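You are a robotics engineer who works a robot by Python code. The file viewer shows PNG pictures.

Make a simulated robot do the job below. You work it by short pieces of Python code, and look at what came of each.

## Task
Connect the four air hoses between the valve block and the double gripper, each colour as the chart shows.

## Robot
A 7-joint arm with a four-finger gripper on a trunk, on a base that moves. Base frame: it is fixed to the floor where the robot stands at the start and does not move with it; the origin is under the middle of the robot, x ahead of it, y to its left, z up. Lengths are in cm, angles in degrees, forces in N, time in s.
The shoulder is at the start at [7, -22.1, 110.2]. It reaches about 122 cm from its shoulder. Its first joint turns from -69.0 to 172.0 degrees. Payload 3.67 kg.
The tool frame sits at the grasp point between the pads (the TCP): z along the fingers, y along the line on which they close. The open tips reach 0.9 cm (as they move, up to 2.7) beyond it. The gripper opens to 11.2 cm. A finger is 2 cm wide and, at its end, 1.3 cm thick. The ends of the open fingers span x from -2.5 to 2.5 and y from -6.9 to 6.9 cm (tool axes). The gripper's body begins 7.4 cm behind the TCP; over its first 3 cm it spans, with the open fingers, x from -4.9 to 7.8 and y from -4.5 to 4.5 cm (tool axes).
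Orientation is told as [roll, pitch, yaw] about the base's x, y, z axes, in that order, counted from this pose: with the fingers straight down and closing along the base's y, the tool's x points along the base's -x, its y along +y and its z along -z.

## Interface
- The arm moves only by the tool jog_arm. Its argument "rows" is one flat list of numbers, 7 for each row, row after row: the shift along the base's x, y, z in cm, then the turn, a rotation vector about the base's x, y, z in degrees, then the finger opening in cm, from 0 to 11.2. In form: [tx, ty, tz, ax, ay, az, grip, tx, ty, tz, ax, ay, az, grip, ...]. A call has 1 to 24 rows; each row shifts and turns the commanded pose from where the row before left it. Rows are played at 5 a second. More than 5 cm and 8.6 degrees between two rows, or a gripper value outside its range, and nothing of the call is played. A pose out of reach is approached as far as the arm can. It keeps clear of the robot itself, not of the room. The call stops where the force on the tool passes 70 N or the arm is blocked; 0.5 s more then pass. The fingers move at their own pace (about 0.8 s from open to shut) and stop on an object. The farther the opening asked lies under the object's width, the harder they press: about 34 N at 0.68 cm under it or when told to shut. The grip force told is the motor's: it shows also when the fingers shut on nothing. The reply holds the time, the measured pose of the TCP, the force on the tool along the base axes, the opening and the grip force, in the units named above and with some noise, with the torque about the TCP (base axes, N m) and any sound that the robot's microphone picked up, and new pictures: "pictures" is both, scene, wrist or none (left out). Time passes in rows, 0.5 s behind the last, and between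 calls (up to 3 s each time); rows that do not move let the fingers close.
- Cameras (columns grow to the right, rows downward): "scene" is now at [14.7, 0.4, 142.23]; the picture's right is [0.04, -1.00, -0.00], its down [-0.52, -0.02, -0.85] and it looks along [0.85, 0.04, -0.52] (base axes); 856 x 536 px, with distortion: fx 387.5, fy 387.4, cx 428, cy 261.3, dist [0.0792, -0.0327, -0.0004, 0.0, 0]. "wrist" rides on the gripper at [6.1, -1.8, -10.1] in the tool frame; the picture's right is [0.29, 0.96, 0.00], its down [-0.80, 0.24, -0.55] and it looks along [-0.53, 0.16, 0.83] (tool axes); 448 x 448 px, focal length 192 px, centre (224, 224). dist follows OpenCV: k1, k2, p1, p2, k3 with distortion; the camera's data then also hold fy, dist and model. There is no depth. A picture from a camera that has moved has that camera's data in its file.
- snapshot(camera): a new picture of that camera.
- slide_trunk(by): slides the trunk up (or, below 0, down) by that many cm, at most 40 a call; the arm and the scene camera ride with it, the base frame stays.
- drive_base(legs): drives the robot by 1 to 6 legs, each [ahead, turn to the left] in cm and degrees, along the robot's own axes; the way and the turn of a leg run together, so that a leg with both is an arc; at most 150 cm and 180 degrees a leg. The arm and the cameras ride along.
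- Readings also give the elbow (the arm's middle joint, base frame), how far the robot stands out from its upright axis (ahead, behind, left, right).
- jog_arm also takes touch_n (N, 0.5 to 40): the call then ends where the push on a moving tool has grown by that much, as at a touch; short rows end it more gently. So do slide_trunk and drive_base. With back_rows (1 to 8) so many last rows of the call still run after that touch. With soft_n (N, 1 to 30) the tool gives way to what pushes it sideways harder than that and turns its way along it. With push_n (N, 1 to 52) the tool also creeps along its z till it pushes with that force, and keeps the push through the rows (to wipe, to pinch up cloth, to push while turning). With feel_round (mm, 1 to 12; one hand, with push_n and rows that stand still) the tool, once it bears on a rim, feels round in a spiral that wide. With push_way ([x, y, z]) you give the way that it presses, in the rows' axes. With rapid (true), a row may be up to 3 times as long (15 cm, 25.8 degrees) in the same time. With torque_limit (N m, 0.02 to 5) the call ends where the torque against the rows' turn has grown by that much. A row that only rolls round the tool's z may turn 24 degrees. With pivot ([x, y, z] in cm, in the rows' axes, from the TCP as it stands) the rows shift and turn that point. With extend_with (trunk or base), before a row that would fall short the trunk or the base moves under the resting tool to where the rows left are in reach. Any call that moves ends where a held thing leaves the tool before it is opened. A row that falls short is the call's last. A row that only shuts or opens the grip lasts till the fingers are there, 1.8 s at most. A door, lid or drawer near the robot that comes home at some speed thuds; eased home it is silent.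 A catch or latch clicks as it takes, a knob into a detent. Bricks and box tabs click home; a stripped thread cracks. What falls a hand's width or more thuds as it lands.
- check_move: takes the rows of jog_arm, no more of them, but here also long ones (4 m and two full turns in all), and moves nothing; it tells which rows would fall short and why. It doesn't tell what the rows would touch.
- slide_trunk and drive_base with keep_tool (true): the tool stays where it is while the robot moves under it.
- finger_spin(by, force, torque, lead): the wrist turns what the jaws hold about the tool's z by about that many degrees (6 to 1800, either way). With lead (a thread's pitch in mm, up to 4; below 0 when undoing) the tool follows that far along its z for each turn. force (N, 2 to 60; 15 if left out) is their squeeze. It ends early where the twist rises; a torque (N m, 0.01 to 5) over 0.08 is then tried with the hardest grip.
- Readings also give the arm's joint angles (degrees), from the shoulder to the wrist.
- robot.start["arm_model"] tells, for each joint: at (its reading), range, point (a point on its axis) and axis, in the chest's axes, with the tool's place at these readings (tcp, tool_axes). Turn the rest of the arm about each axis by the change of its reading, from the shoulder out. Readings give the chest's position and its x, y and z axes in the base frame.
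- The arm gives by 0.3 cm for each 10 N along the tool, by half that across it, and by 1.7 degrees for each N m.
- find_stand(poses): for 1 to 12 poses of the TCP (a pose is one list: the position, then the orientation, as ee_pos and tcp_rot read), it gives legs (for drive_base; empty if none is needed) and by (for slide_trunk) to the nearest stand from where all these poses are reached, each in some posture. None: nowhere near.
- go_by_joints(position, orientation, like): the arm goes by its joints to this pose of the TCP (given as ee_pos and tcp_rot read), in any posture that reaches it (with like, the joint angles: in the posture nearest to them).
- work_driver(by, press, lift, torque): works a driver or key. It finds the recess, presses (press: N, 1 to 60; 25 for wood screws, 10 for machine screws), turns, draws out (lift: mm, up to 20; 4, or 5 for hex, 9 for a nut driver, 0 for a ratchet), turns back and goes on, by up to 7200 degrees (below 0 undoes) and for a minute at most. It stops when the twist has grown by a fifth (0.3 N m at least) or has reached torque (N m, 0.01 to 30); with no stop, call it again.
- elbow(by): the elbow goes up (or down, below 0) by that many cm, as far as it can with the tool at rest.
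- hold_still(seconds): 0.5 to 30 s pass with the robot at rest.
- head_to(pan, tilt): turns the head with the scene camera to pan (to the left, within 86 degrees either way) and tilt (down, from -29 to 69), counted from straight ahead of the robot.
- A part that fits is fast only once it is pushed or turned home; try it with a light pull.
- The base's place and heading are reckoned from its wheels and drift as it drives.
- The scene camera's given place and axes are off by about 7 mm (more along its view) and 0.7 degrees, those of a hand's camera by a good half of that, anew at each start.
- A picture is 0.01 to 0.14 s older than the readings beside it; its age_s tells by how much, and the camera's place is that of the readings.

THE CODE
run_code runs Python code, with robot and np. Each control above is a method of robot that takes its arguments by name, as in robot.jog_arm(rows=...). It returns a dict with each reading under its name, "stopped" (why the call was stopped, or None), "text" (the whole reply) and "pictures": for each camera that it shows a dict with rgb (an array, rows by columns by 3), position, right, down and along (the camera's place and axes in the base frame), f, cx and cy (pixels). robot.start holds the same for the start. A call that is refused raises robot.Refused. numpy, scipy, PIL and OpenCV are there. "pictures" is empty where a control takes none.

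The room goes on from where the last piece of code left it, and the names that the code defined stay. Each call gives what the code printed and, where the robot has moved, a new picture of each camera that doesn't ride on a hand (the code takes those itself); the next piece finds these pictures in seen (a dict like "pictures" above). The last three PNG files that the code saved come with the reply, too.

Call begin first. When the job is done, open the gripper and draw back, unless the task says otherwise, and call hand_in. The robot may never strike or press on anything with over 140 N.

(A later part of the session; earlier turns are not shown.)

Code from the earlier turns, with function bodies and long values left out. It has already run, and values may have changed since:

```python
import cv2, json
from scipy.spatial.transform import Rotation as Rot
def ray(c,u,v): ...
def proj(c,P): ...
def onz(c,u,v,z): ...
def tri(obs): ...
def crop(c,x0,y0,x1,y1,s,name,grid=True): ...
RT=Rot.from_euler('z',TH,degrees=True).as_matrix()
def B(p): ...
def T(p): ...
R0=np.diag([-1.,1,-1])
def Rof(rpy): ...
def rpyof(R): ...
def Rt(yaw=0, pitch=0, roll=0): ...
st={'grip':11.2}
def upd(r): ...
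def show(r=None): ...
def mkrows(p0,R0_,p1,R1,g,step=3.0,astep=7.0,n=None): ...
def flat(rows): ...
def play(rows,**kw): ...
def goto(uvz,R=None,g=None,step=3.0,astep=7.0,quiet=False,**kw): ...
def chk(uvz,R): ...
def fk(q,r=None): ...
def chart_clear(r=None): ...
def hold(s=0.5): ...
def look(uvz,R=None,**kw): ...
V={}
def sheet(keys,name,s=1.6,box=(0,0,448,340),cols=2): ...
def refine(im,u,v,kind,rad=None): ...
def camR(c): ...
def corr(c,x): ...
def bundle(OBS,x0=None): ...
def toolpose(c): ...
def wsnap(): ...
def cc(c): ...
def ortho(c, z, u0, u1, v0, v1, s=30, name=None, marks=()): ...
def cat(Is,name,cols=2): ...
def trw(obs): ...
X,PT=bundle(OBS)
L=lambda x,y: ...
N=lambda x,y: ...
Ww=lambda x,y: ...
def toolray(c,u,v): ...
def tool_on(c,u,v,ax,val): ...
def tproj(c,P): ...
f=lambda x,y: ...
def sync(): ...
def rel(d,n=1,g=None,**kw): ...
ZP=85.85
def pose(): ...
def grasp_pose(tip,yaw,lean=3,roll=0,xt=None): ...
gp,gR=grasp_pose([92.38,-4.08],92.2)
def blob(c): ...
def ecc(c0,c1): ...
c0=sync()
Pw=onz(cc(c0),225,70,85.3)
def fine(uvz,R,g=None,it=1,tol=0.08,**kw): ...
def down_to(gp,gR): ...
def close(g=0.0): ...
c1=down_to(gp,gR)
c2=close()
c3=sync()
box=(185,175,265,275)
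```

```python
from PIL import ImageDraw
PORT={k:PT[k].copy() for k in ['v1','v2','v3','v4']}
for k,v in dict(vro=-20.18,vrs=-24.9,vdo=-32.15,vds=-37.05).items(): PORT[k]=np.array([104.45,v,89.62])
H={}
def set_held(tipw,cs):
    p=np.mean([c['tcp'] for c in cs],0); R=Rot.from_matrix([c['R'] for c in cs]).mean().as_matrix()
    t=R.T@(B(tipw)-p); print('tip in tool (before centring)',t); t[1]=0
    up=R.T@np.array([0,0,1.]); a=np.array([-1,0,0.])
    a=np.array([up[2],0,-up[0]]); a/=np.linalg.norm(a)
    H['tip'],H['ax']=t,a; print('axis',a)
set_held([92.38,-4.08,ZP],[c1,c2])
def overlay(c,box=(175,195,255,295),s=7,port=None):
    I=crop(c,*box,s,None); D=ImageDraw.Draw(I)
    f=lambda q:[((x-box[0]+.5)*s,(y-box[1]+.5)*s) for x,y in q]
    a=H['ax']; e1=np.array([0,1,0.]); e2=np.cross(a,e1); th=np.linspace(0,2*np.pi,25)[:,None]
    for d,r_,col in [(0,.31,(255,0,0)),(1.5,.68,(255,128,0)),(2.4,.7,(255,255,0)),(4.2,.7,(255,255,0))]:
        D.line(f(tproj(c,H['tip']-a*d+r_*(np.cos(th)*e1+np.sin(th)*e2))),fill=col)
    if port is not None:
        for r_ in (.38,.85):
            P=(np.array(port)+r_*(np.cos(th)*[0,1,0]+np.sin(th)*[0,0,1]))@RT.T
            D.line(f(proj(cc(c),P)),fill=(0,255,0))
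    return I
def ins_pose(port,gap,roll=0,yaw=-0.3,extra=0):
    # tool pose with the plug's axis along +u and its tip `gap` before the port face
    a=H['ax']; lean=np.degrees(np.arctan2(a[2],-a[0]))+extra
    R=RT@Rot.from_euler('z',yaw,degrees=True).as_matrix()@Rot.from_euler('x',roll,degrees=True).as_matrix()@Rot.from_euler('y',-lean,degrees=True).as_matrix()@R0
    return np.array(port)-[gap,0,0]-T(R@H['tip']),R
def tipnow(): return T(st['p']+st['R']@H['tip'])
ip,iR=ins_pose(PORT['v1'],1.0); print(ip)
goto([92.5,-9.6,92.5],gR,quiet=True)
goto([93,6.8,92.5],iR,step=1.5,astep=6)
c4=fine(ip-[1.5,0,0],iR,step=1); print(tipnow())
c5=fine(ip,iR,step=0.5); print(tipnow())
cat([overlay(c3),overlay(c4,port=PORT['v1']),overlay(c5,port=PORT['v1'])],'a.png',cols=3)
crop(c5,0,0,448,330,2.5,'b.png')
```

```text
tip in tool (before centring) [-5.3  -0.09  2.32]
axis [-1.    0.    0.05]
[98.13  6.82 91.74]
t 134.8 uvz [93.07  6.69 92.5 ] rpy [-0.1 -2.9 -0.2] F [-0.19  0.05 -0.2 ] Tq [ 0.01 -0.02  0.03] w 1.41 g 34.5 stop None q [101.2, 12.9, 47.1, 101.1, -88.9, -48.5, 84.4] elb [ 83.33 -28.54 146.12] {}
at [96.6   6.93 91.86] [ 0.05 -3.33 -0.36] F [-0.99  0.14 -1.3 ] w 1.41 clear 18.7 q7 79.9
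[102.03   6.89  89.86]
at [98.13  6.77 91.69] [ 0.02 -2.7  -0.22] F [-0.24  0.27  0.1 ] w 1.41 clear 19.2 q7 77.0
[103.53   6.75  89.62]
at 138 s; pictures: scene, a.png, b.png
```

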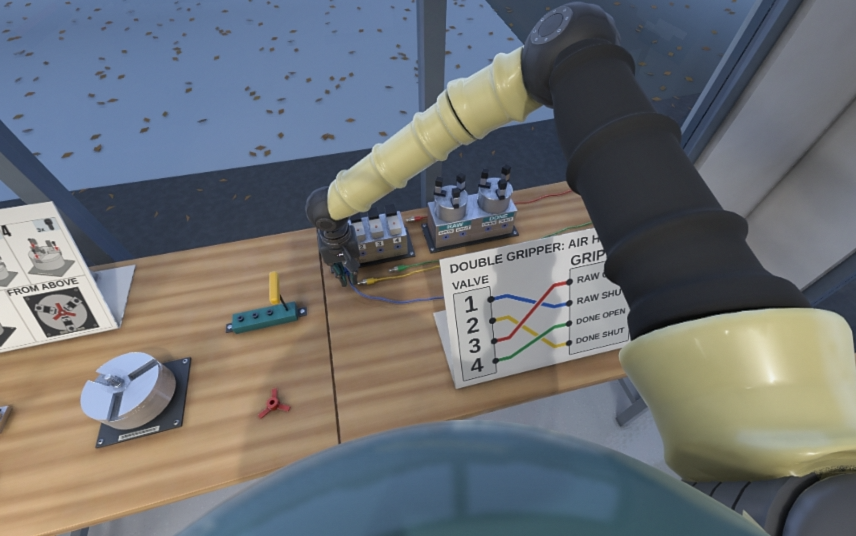

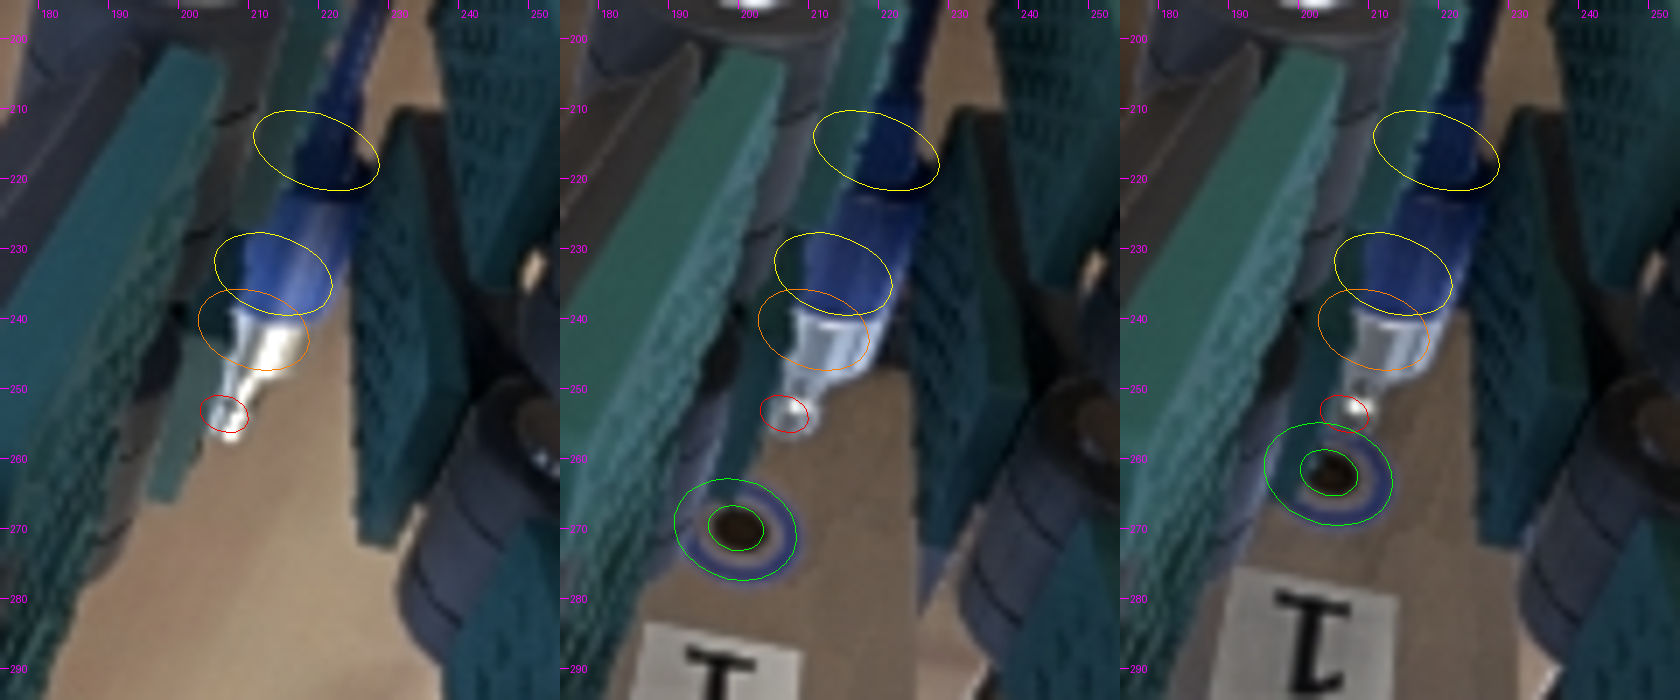

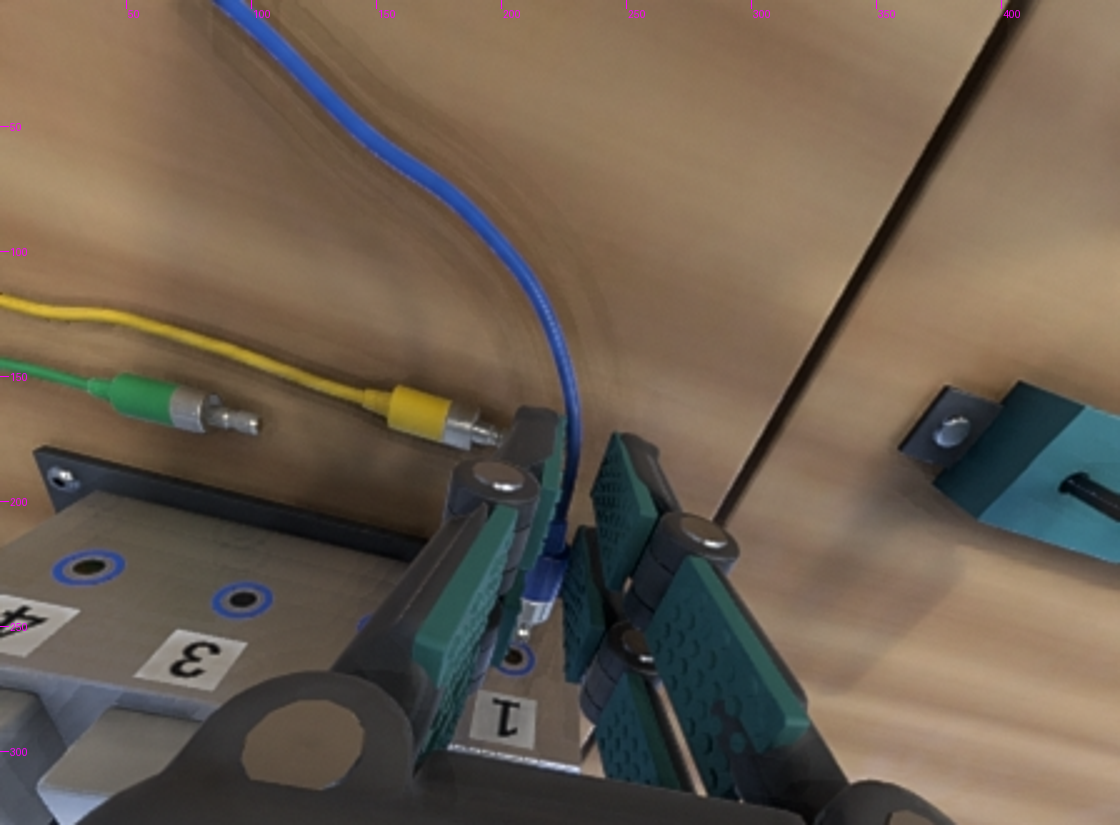

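```python
H['tip']=np.array([-5.38,0.08,2.32])
ip,iR=ins_pose(PORT['v1'],0.4)
c=fine(ip,iR,step=0.3); print(tipnow())
def feed(d,touch,step=0.1):
    n=max(1,int(round(abs(d)/step)))
    r=rel([d,-0.005*d,0],min(n,24),touch_n=touch); txt=r['text']; s=r['stopped']; F=T(r['force'])
    extra=[l for l in txt.split('\n') if not any(l.startswith(k) for k in('clock','ee_pos','tcp_rot','force','ft_t','gripper_w','grasp_f','joint','elbow','trunk','robot x','stands','chest','head pan'))]
    r=hold(); c=sync(); print('feed',d,'tip',tipnow(),'F0',F,'F',T(r['mean force']),'Tq',T(r['ft_torque']),'w',r['gripper_width'],extra); return c
c6=feed(2.0,6)
cat([overlay(c,port=PORT['v1']),overlay(c6,port=PORT['v1'])],'a.png',cols=2)
```

```text
at [98.78  6.8  91.83] [-0.05 -3.23 -0.34] F [ 0.7  -0.07  0.3 ] w 1.41 clear 19.5 q7 76.7
[104.28   6.84  89.82]
feed 2.0 tip [105.16   6.85  89.63] F0 [ 1.21  0.73 -0.3 ] F [ 2.1   0.53 -0.32] Tq [0.02 0.03 0.02] w 1.41 ["stopped in row 13: the force on the tool changed by as much as was asked; the commanded pose now lies on the row's line, as far along as the tool got"]
at 143 s; pictures: scene, a.png
```

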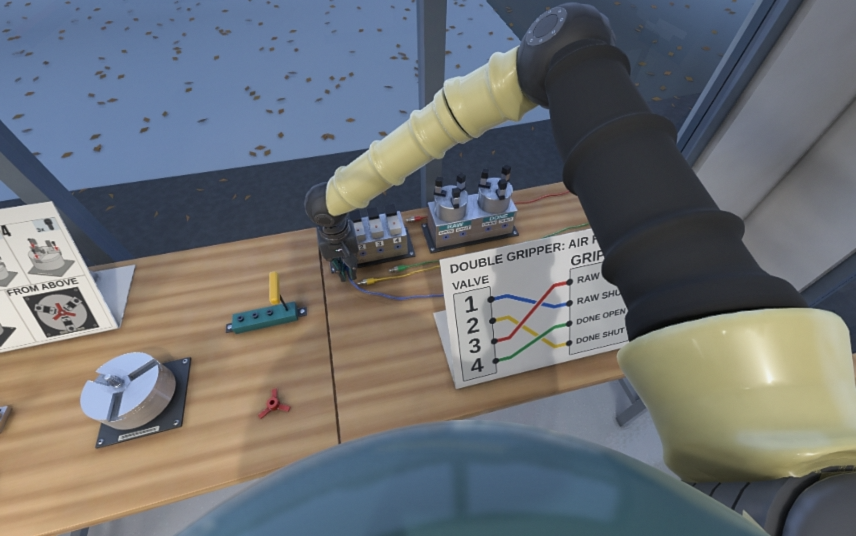

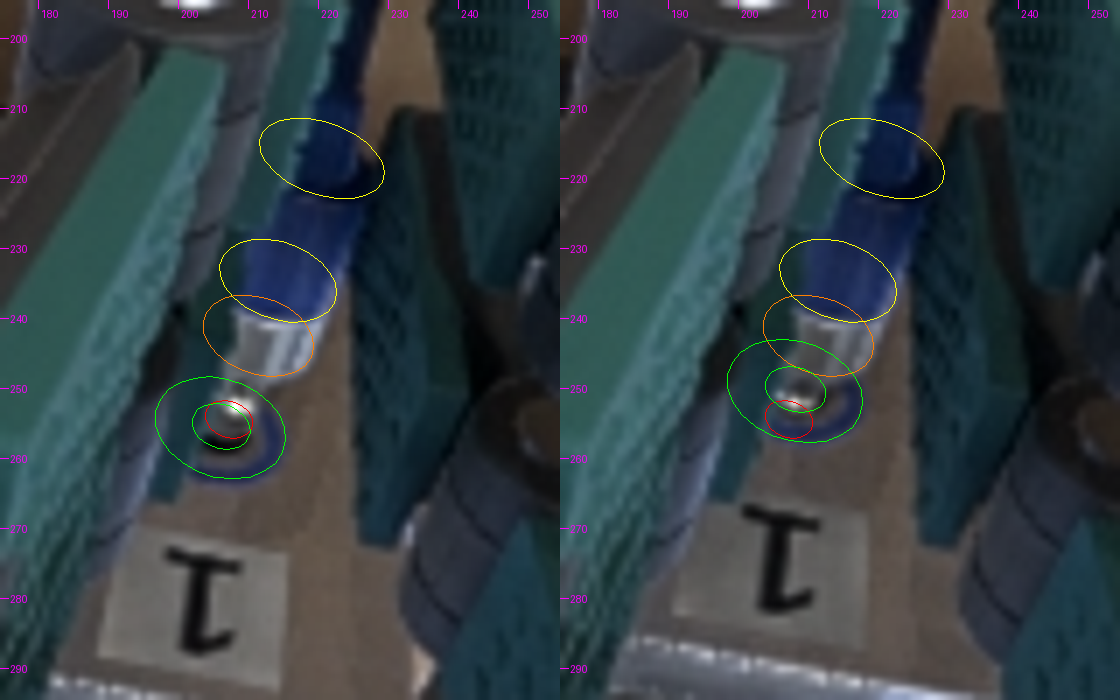

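```python
c7=feed(1.5,25)
cat([overlay(c6,port=PORT['v1']),overlay(c7,port=PORT['v1'])],'a.png',cols=2)
```

```text
feed 1.5 tip [106.01   6.89  89.53] F0 [-16.78   0.03   2.  ] F [-15.52   0.63   1.29] Tq [0.   0.27 0.02] w 1.41 ['heard: snap']
at 147 s; pictures: scene, a.png
```

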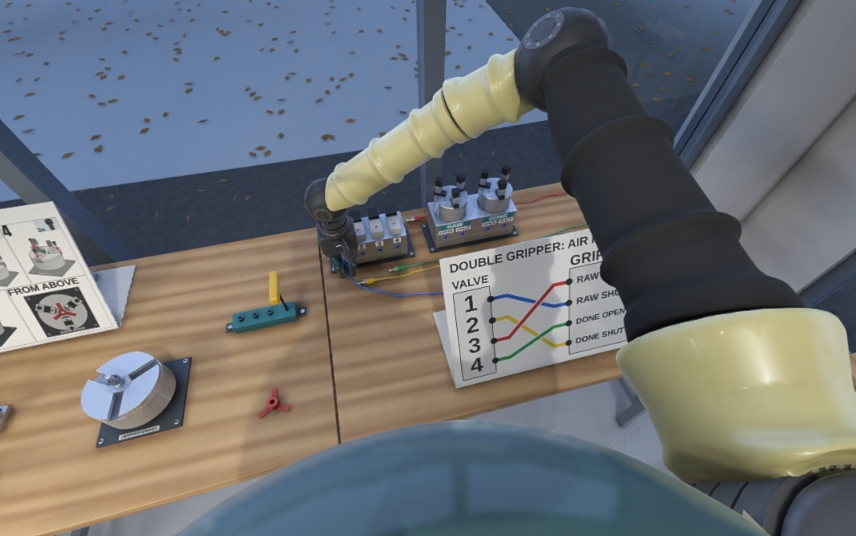

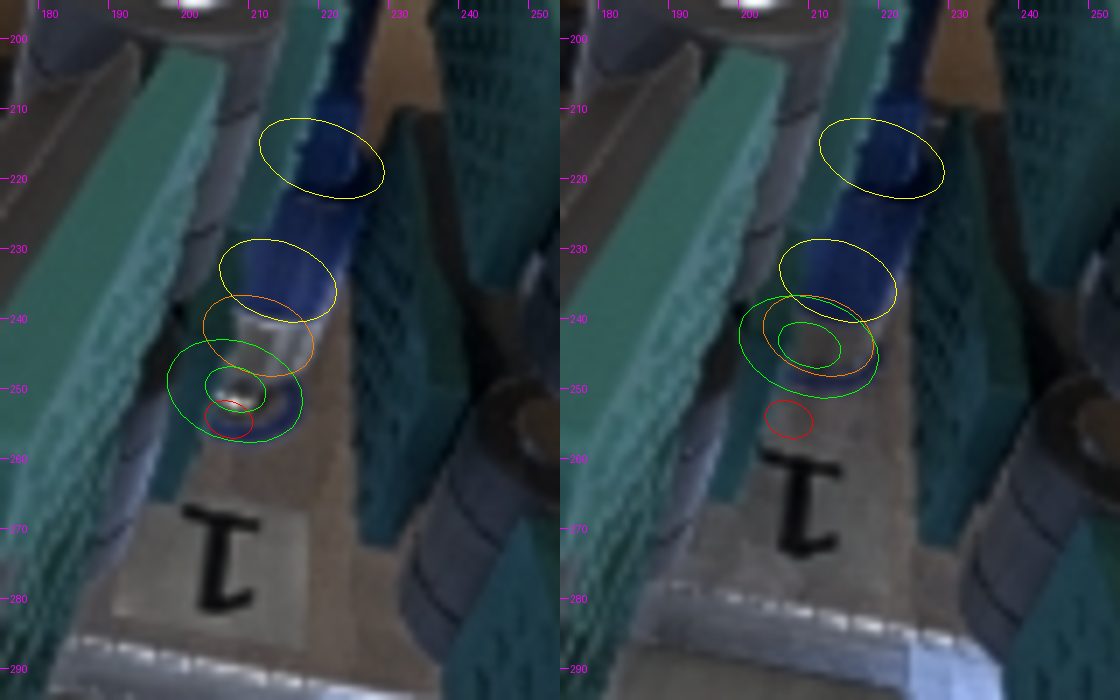

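```python
def meanF(): 
    r=hold(); sync(); return T(r['mean force'])
def pulltest(target=6):
    for i in range(8):
        F=meanF()
        if F[0]>=target: break
        rel([-min(0.4,max(0.1,(target+1-F[0])*0.025)),0,0],2)
        print('  tip',tipnow(),'F',F)
    print('pull: tip',tipnow(),'F',F)
    return F
F=pulltest()
c8=sync()
cat([overlay(c7,port=PORT['v1']),overlay(c8,port=PORT['v1'])],'a.png',cols=2)
```

```text
tip [105.96   6.85  89.61] F [-15.87   0.96   1.35]
  tip [105.96   6.86  89.62] F [-5.24  1.79 -1.72]
  tip [105.96   6.85  89.61] F [ 2.46  2.43 -2.81]
  tip [105.97   6.85  89.65] F [ 5.29  2.49 -2.97]
pull: tip [105.92   6.89  89.57] F [ 8.55  3.7  -2.87]
at 152 s; pictures: scene, a.png
```

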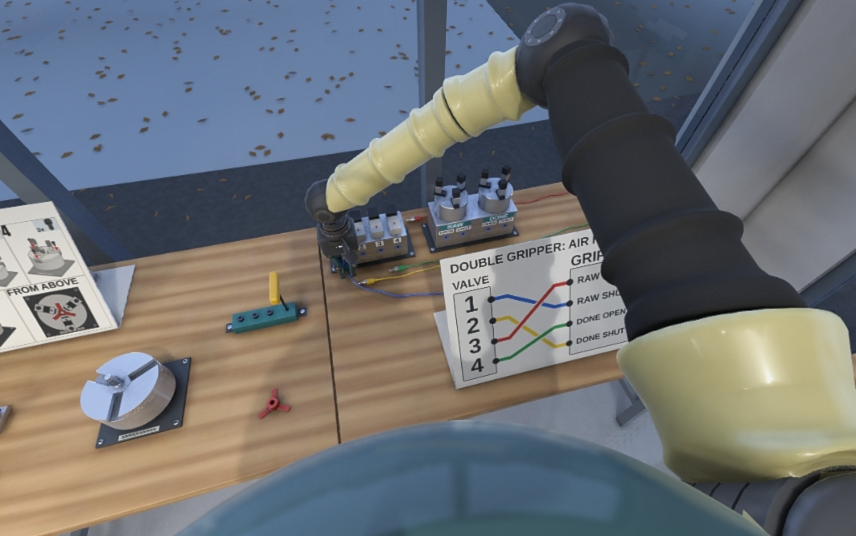

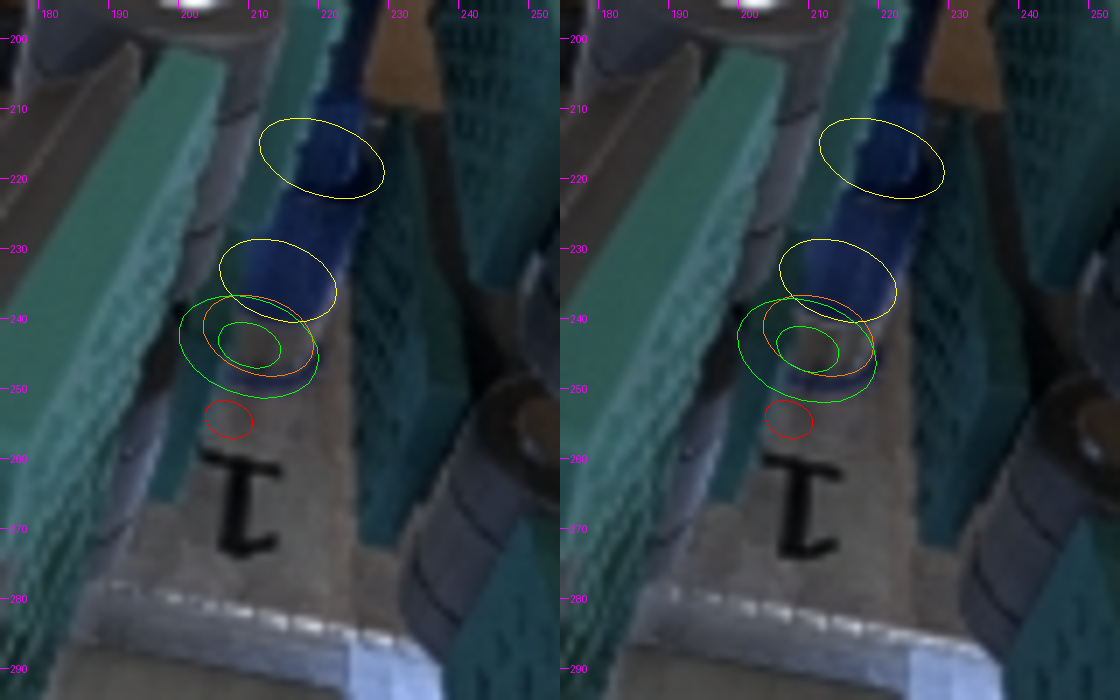

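```python
def release(up=7):
    F=meanF(); rel([0.03*(F[0]+1),0.015*F[1],0.015*F[2]],2); print('relaxed',meanF())
    rel([0,0,0],1,g=3.0); hold(); rel([-0.4,0,1.6],3); rel([-0.8,0,up-1.6],3); sync(); show()
release()
c=look([96,-2,102],Rt(0),g=8); V['o']=c
c2=look([96,-46,112],Rt(-30),step=4); V['p']=c2
cat([ortho(c,ZP,84,106,-16,12,28),ortho(c2,ZP,80,124,-80,-24,14)],'a.png',cols=2)
```

```text
relaxed [2.35 0.27 0.55]
t 156.9 uvz [99.37  6.67 98.65] rpy [ 0.1 -3.3 -0.3] F [ 0.34  0.12 -0.1 ] Tq [0.   0.01 0.01] w 2.96 g 0.2 stop None q [104.6, 13.8, 49.9, 95.7, -80.5, -52.2, 74.7] elb [ 82.52 -29.43 148.75] {}
t 158.7 uvz [ 96.01  -2.1  101.93] rpy [ 0.   0.1 -0. ] F [ 0.83 -0.82  0.7 ] Tq [0.01 0.02 0.02] w 7.95 g 0.0 stop None q [108.9, 23.6, 48.7, 104.1, -78.5, -54.4, 70.0] elb [ 79.33 -37.86 151.51] {}
clear 19.0
t 162.1 uvz [ 96.03 -45.91 112.11] rpy [ -0.2   0.2 -29.9] F [-0.53 -0.49 -0.4 ] Tq [-0.02 -0.    0.02] w 7.95 g 0.0 stop None q [127.8, 61.3, 35.1, 101.4, -76.1, -67.4, 58.4] elb [ 55.15 -64.22 152.45] {}
clear 15.5
at 162 s; pictures: scene, a.png
```

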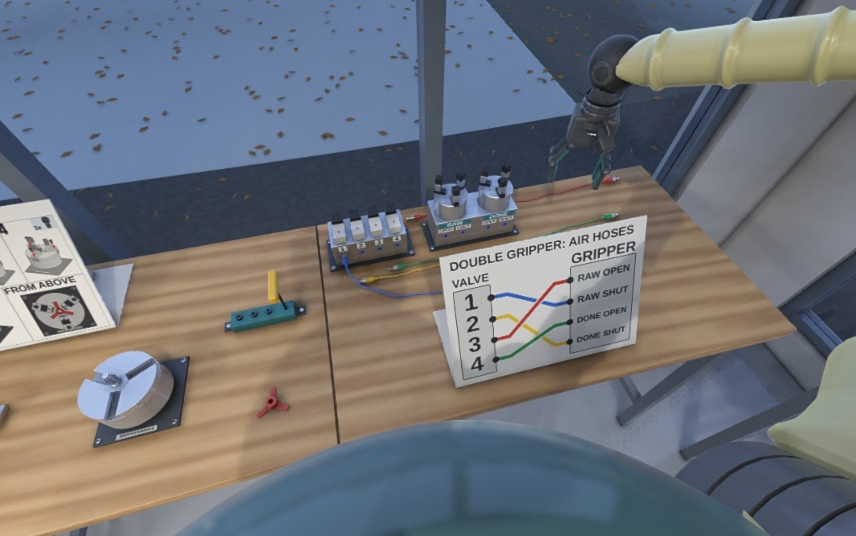

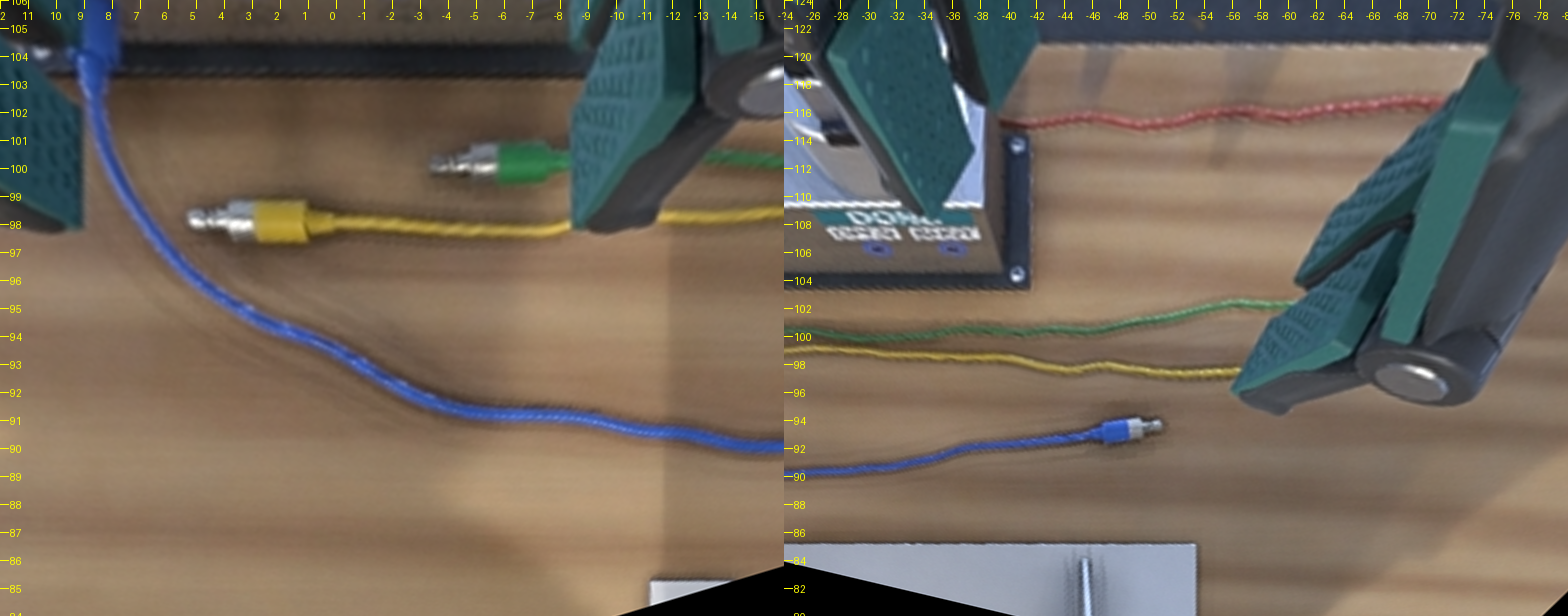

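```python
from scipy.optimize import minimize
def colmask(im,col):
    h=cv2.cvtColor(im,cv2.COLOR_RGB2HSV).astype(float); Hh,Ss=h[...,0]*2,h[...,1]/255
    hc,hw,s0={'blue':(222,25,.35),'yellow':(48,11,.5),'green':(135,24,.35),'red':(358,14,.42)}[col]
    dh=np.abs((Hh-hc+180)%360-180)
    return np.clip((hw-dh)/4+.5,0,1)*np.clip((Ss-s0)/.15+.5,0,1)
PARTS=[(0,1.5,.31,0),(1.5,2.4,.68,0),(2.4,4.2,.7,1),(4.2,5.1,.36,1)]
def render(o,D,tip,a):
    # o origin, D rays (n,3); returns coloured(0/1)
    best=np.full(len(D),1e9); val=np.zeros(len(D))
    w=o-tip; s0=-(w@a); sd=-(D@a)
    wp=w-(w@a)*a; Dp=D-np.outer(D@a,a)
    A=(Dp**2).sum(1);Bq=Dp@wp
    for lo,hi,r_,cval in PARTS:
        disc=Bq**2-A*(wp@wp-r_**2); ok=disc>0; sq=np.sqrt(np.maximum(disc,0))
        t0,t1=(-Bq-sq)/A,(-Bq+sq)/A
        sdd=np.where(np.abs(sd)<1e-9,1e-9,sd)
        ta,tb=(lo-s0)/sdd,(hi-s0)/sdd
        te=np.maximum(t0,np.minimum(ta,tb)); tx=np.minimum(t1,np.maximum(ta,tb))
        hit=ok&(te<tx)&(te<best); best[hit]=te[hit]; val[hit]=cval
    return val
def fitplug(cs,col,tip,yaw,z=ZP):
    data=[]
    for c in cs:
        C=cc(c); a=np.array([np.cos(np.radians(yaw)),np.sin(np.radians(yaw)),0]); t=np.array([tip[0],tip[1],z])
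        n=np.array([-a[1],a[0],0])
        q=proj(C,np.array([t-a*s+n*k for s,k in[(1.2,1.3),(1.2,-1.3),(5.1,-1.3),(5.1,1.3)]])@RT.T)
        ss=3; x0,y0=np.floor(q.min(0)).astype(int)-2; x1,y1=np.ceil(q.max(0)).astype(int)+2
        m=colmask(cv2.resize(c['rgb'][y0:y1,x0:x1],None,fx=ss,fy=ss,interpolation=cv2.INTER_CUBIC),col)
        reg=np.zeros(m.shape,np.uint8); cv2.fillPoly(reg,[np.round((q-[x0,y0]+.5)*ss-.5).astype(np.int32)],1)
        yy,xx=np.nonzero(reg); px,py=(xx+.5)/ss-.5+x0,(yy+.5)/ss-.5+y0
        D=np.outer((px-C['cx'])/C['f'],C['right'])+np.outer((py-C['cy'])/C['f'],C['down'])+C['along']
        data.append((T(C['position']),D@RT,m[yy,xx]))
    def cost(p):
        a=np.array([np.cos(np.radians(p[2]*10)),np.sin(np.radians(p[2]*10)),0]); t=np.array([p[0],p[1],z])+3.3*a
        return sum(np.mean((render(o,D,t,a)-m)**2) for o,D,m in data)
    a=np.array([np.cos(np.radians(yaw)),np.sin(np.radians(yaw))]); p0=np.r_[np.array(tip[:2])-3.3*a,yaw/10]
    for sc in(.4,.15):
        s=minimize(cost,p0,method='Nelder-Mead',options=dict(initial_simplex=np.vstack([p0,p0+sc*np.eye(3)]),xatol=.005,fatol=1e-5)); p0=s.x
    yaw=p0[2]*10; a=np.array([np.cos(np.radians(yaw)),np.sin(np.radians(yaw))])
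    return np.r_[p0[:2]+3.3*a,z],yaw,s.fun/len(cs)
def wover(c,tip,yaw,s=6,half=50):
    C=cc(c); a=np.array([np.cos(np.radians(yaw)),np.sin(np.radians(yaw)),0]); n=np.array([-a[1],a[0],0]); t=np.array([tip[0],tip[1],ZP])
    m=proj(C,B(t-2.8*a))[0].astype(int).clip(half,448-half); box=(m[0]-half,m[1]-half,m[0]+half,m[1]+half)
    I=crop(c,*box,s,None); D=ImageDraw.Draw(I); th=np.linspace(0,2*np.pi,25)[:,None]
    for d,r_ in [(0,.31),(1.5,.68),(2.4,.7),(4.2,.7),(5.1,.3)]:
        D.line([((x-box[0]+.5)*s,(y-box[1]+.5)*s) for x,y in proj(C,(t-a*d+r_*(np.cos(th)*n+np.sin(th)*[0,0,1]))@RT.T)],fill=(255,0,255))
    return I
for k in 'abce':
    print(k,'blue',fitplug([V[k]],'blue',[92.4,-4.1],92) if k!='c' else None,'yel',fitplug([V[k]],'yellow',[98.2,5.1],89))
tip,yaw,e=fitplug([V['o']],'yellow',[98.2,5.1],89); print(tip,yaw,e)
goto([95,-15,110],Rt(40),g=3.0,step=4)
gp,gR=grasp_pose(tip,yaw)
goto(gp+[-1,0,12],gR,step=4,quiet=True)
c=fine(gp+[0,0,4.0],gR,step=2)
t2,y2,e=fitplug([c],'yellow',tip,yaw); print(t2,y2,e)
cat([wover(V['o'],tip,yaw),wover(c,t2,y2),crop(c,120,80,340,300,600/220,None)],'a.png',cols=3)
```

```text
a blue (array([92.43, -4.04, 85.85]), np.float64(92.19443623342156), np.float64(0.01831103368749712)) yel (array([97.96,  5.03, 85.85]), np.float64(92.51986521115813), np.float64(0.06728103121063353))
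b blue (array([92.34, -4.06, 85.85]), np.float64(92.82823880254256), np.float64(0.011245479054858919)) yel (array([98.03,  5.03, 85.85]), np.float64(90.11181588528567), np.float64(0.017856151228609323))
c blue None yel (array([98.02,  5.04, 85.85]), np.float64(90.31586042844492), np.float64(0.028961298670416923))
e blue (array([92.39, -3.98, 85.85]), np.float64(92.44641063636288), np.float64(0.03141251058840502)) yel (array([97.79,  4.96, 85.85]), np.float64(94.04884934632278), np.float64(0.03056563481701363))
[97.96  5.03 85.85] 90.3564217985727 0.03351131527253319
t 164.7 uvz [ 94.96 -15.01 109.98] rpy [ 0.1  0.  40.1] F [ 0.12 -0.34 -0.4 ] Tq [0.03 0.01 0.  ] w 2.97 g 0.1 stop None q [116.5, 39.0, 48.0, 110.7, -77.6, -60.8, 20.6] elb [ 71.19 -50.02 154.64] {}
at [98.04 -0.47 91.74] [-0.06 -3.14 90.21] F [-0.56  0.65  0.5 ] w 2.97 clear 16.6 q7 -21.0
[98.08  5.04 85.85] 91.42839338174196 0.034152701931709606
at 168 s; pictures: scene, a.png
```

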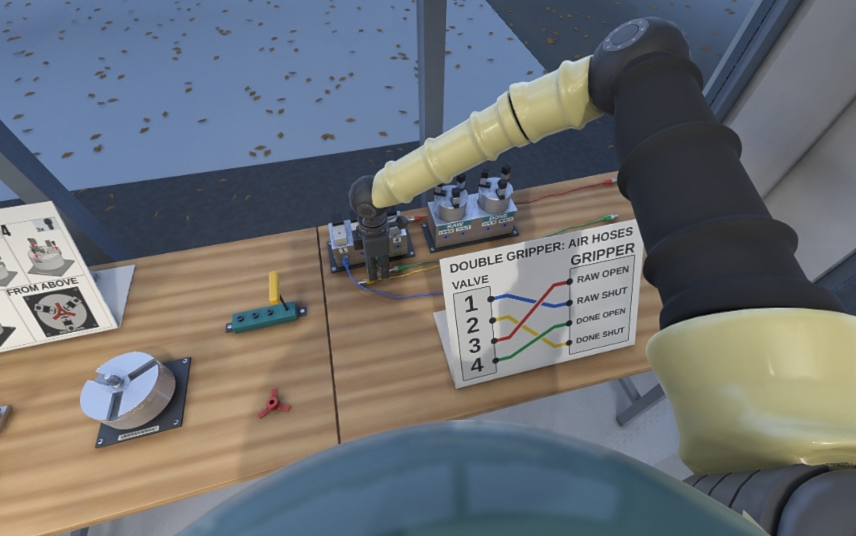

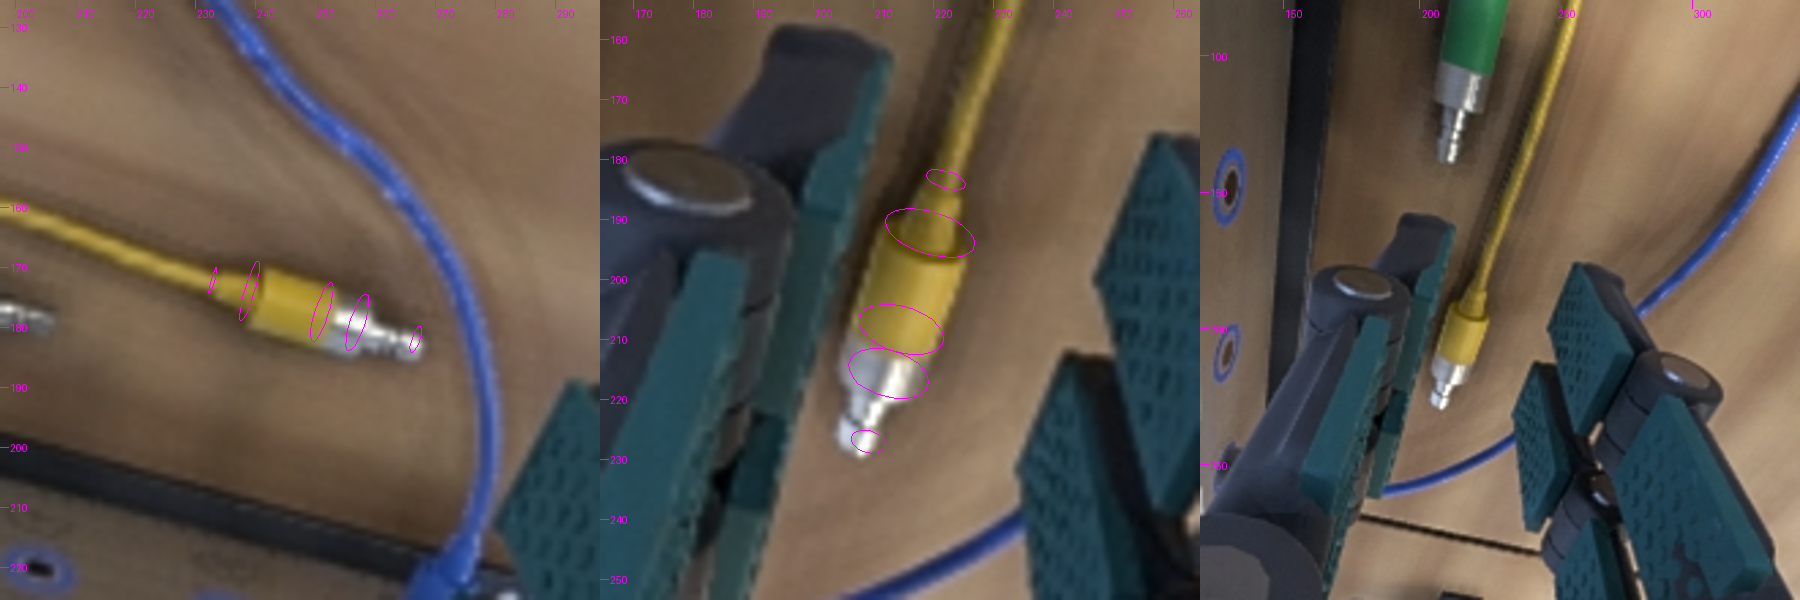

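```python
def grab(tip,yaw,lean=3,roll=0):
    gp,gR=grasp_pose(tip,yaw,lean,roll)
    fine(gp+[0,0,1.5],gR,step=1.0)
    c1=down_to(gp,gR); c2=close()
    set_held([tip[0],tip[1],ZP],[c1,c2]); H['tip'][1]=0.08
    rel([0,0,2.0],4); hold(); c3=sync(); print('lifted w',st['r']['gripper_width'],'F',T(st['r']['mean force']))
    return c1,c2,c3,gR
c1,c2,c3,gR=grab([98.2,5.12],89.7)
ip,iR=ins_pose(PORT['v2'],1.0); print(ip)
goto([96,-0.3,93],gR,quiet=True,step=1.5)
goto([95.5,2.2,92.5],iR,step=1.5,astep=6)
c5=fine(ip,iR,step=0.5); print(tipnow())
cat([overlay(c1),overlay(c3),overlay(c5,port=PORT['v2'])],'a.png',cols=3)
crop(c5,0,0,448,330,2.5,'b.png')
```

```text
at [98.21 -0.43 89.29] [-0.02 -3.06 89.82] F [ 0.24  0.15 -0.7 ] w 2.97 clear 15.7 q7 -20.6
down [98.12 -0.19 87.98] [ 0.13 -3.09 89.81] F [ 0.19 -0.05  0.5 ]
closed [98.13 -0.22 87.94] [ 0.14 -3.09 89.81] w 1.39 g 33.8 F [0.04 0.13 0.01] Tq [-0.   -0.01  0.  ]
tip in tool (before centring) [-5.2  -0.06  2.39]
axis [-1.    0.    0.05]
lifted w 1.39 F [-0.01 -0.24 -0.33]
[98.17  2.13 91.84]
t 179.1 uvz [95.6   2.45 92.47] rpy [ 0.1 -2.7 -0.4] F [-0.44  0.31 -0.5 ] Tq [-0.02 -0.   -0.01] w 1.39 g 33.8 stop None q [99.2, 18.8, 49.6, 100.1, -90.3, -51.1, 79.3] elb [ 82.35 -33.86 144.26] {}
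at [98.19  2.17 91.87] [ 0.01 -3.02 -0.29] F [-0.05 -0.19  0.2 ] w 1.39 clear 17.2 q7 75.8
[103.51   2.23  89.76]
at 181 s; pictures: scene, a.png, b.png
```

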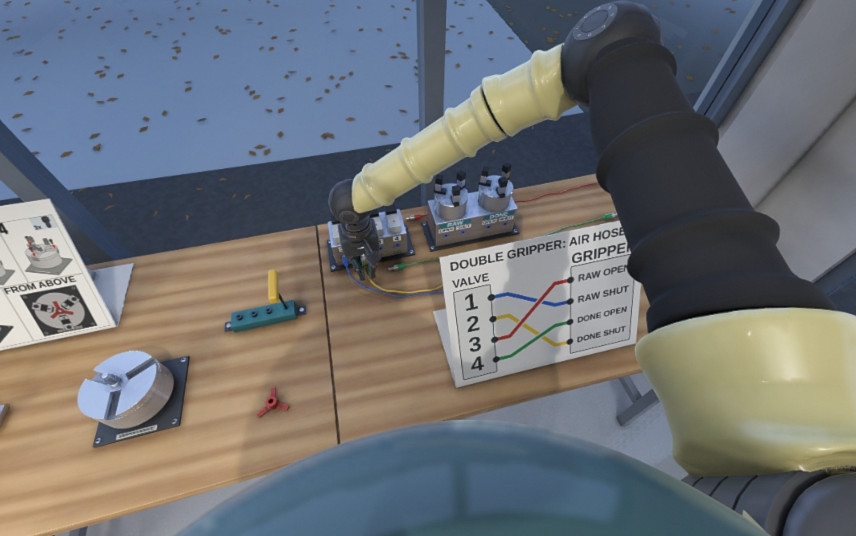

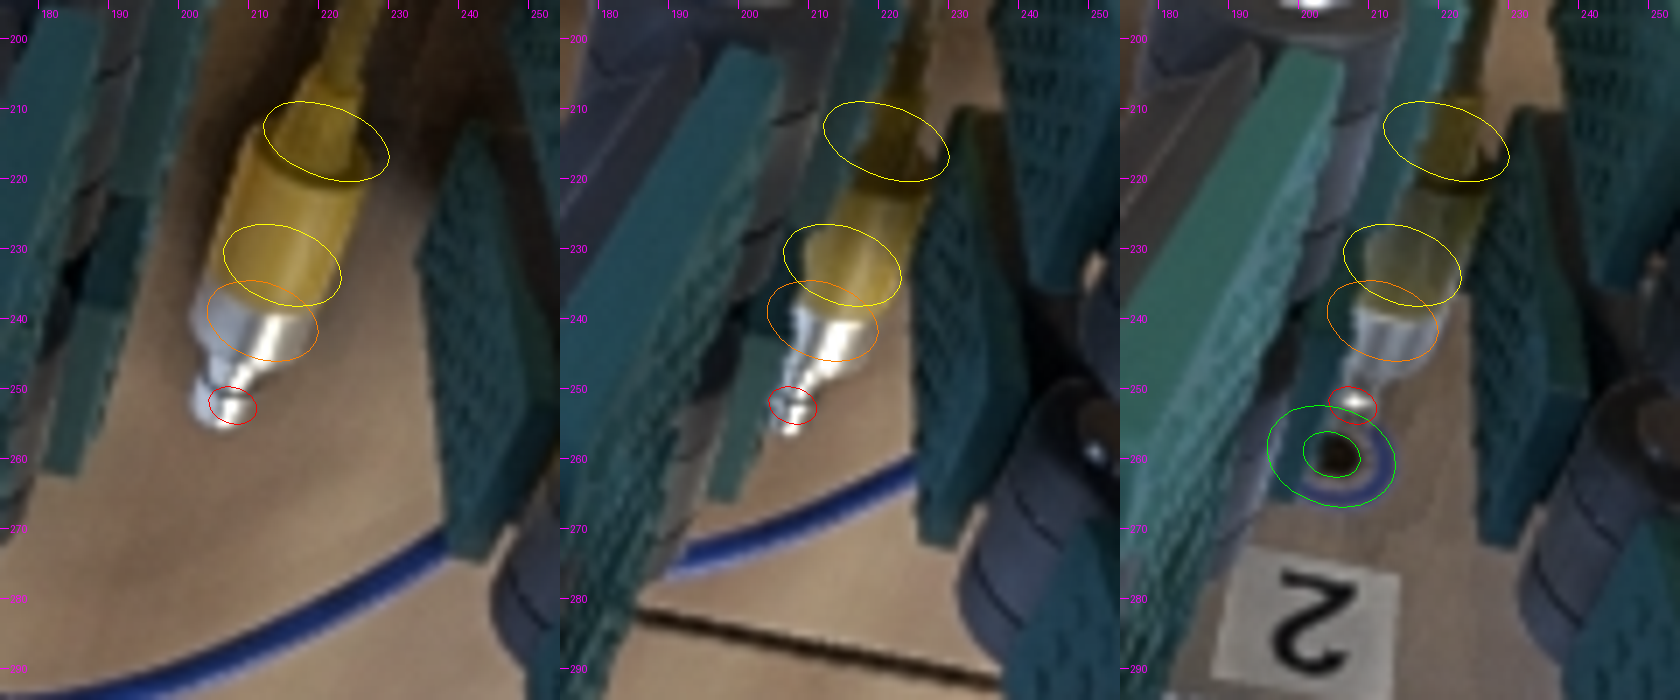

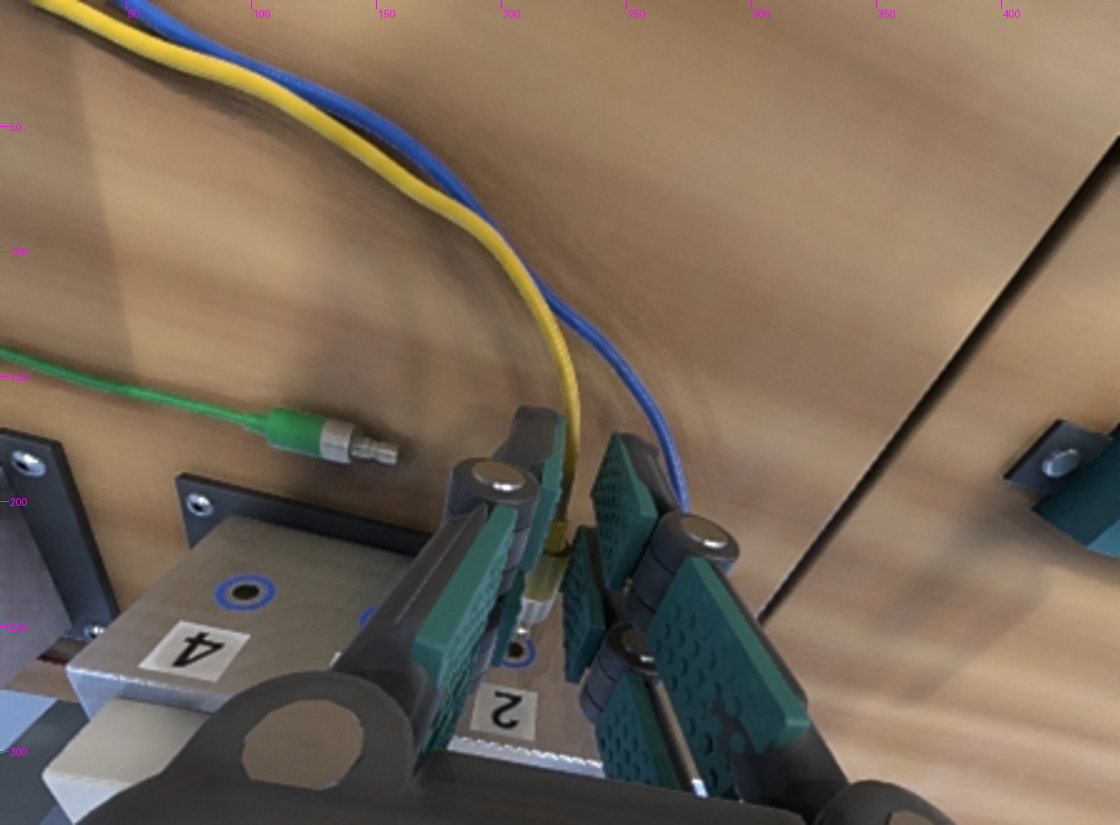

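```python
def insert(pk,roll=0,extra=0,off=(0,0,0)):
    P=PORT[pk]+np.array(off)
    ip,iR=ins_pose(P,0.4,roll,extra=extra)
    ca=fine(ip,iR,step=0.3); print('tip',tipnow())
    cb=feed(1.6,6); depth=tipnow()[0]-P[0]
    ims=[overlay(ca,port=P),overlay(cb,port=P)]
    ok=False
    if depth>0.35:
        cd=feed(float(np.round(1.5-depth+0.6,1)),25); ims.append(overlay(cd,port=P)); depth=tipnow()[0]-P[0]; ok=depth>1.3
    print('depth',depth); cat(ims,'a.png',cols=3); return ok
H['tip']=np.array([-5.35,0.08,2.35])
ok=insert('v2')
if ok: pulltest()
```

```text
at [98.68  2.16 91.85] [ 0.07 -3.14 -0.36] F [-0.65 -0.56  0.1 ] w 1.39 clear 17.3 q7 75.1
tip [104.16   2.21  89.8 ]
feed 1.6 tip [105.14   2.27  89.71] F0 [ 2.39  2.6  -1.1 ] F [ 1.77  2.16 -0.29] Tq [ 0.05 -0.02  0.11] w 1.39 ["stopped in row 13: the force on the tool changed by as much as was asked; the commanded pose now lies on the row's line, as far along as the tool got"]
feed 1.4 tip [105.99   2.2   89.57] F0 [-11.92   3.88   0.  ] F [-11.95   3.36   0.78] Tq [0.06 0.21 0.16] w 1.39 ['heard: snap']
depth 1.494380996741981
  tip [106.08   2.34  89.55] F [-11.99   3.58   0.89]
  tip [106.07   2.34  89.55] F [-1.73  4.33 -2.05]
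  tip [106.07   2.34  89.56] F [ 3.09  4.07 -2.28]
pull: tip [105.96   2.17  89.58] F [ 6.02  5.19 -3.05]
at 193 s; pictures: scene, a.png
```

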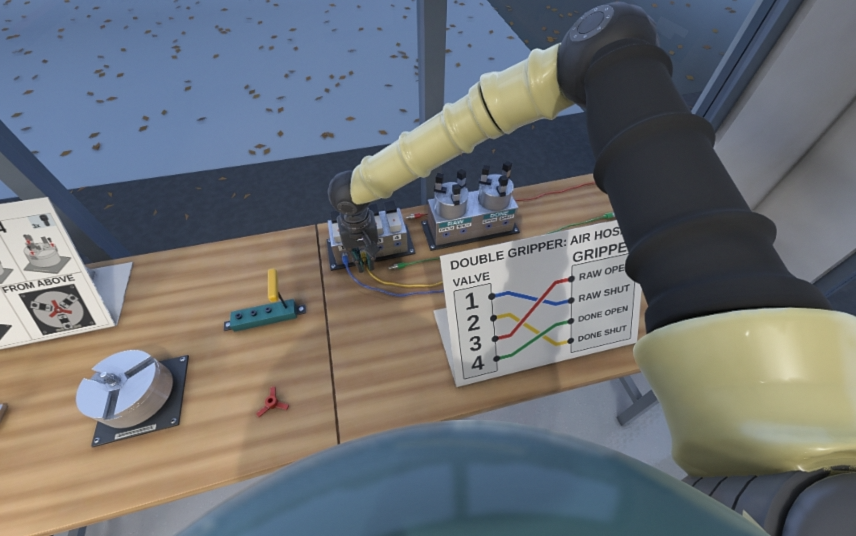

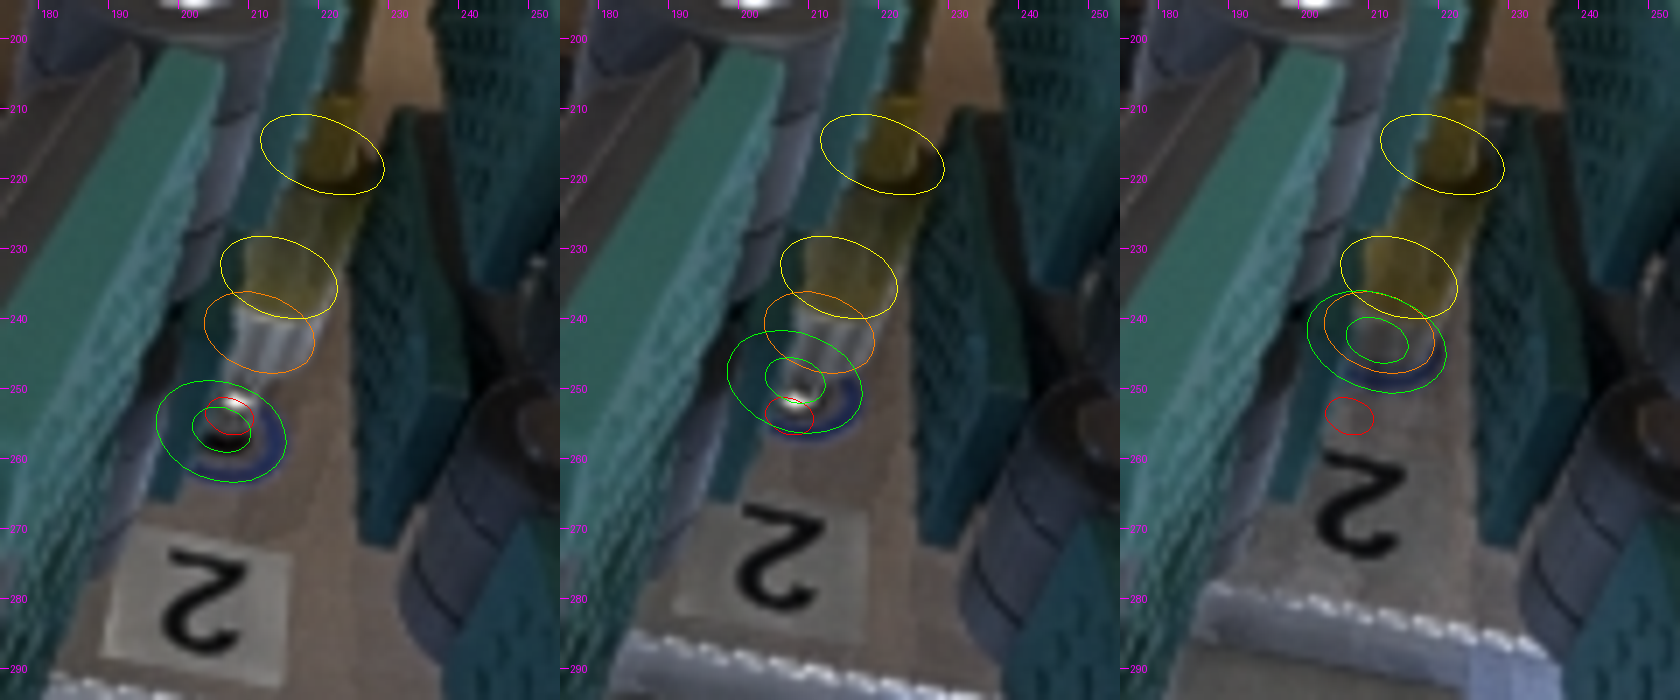

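```python
release()
c=look([96,-7,101],Rt(20),g=8); V['q']=c
tip,yaw,e=fitplug([c,V['b']],'green',[100.2,-3.5],92); print(tip,yaw,e)
gp,gR=grasp_pose(tip,yaw,roll=-4); print(gp)
goto(gp+[-2,0,12],gR,g=3.0,step=4,quiet=True)
c=fine(gp+[-0.3,0,4.0],gR,step=2)
t2,y2,e=fitplug([c],'green',tip,yaw); print(t2,y2,e)
cat([wover(V['q'],tip,yaw),wover(c,t2,y2),crop(c,0,0,340,340,600/340,None)],'a.png',cols=3)
print('valve front top edge',[T(onz(cc(V['e']),x/1.6-.5,(y-544)/1.6-.5,96.1)) for x,y in [(237,663),(240,728)]])
```

```text
relaxed [-0.55  2.2   0.33]
t 197.5 uvz [99.2   2.04 98.68] rpy [-0.3 -3.3 -0.1] F [ 0.05  0.19 -0.1 ] Tq [ 0.01 -0.01  0.01] w 2.96 g 0.0 stop None q [103.8, 19.6, 51.7, 98.2, -83.6, -54.8, 72.9] elb [ 81.47 -34.27 147.39] {}
t 199.3 uvz [ 96.02  -7.03 101.1 ] rpy [ 0.   0.  19.8] F [-0.29  0.48 -0.1 ] Tq [-0.01  0.    0.02] w 7.96 g 0.0 stop None q [106.5, 30.4, 51.0, 105.7, -83.0, -57.3, 48.1] elb [ 77.21 -43.51 148.87] {}
clear 16.5
[100.08  -3.47  85.85] 93.2444796572694 0.050768956913414404
[100.24  -8.99  88.02]
at [99.9  -8.8  91.98] [-3.97 -3.25 93.43] F [ 0.22 -0.36  0.9 ] w 3.0 clear 16.1 q7 -27.6
[100.06  -3.54  85.85] 93.23661508184813 0.06789287010853544
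valve front top edge [array([105.23,  -8.39,  96.1 ]), array([105.13,  -5.73,  96.1 ])]
at 204 s; pictures: scene, a.png
```

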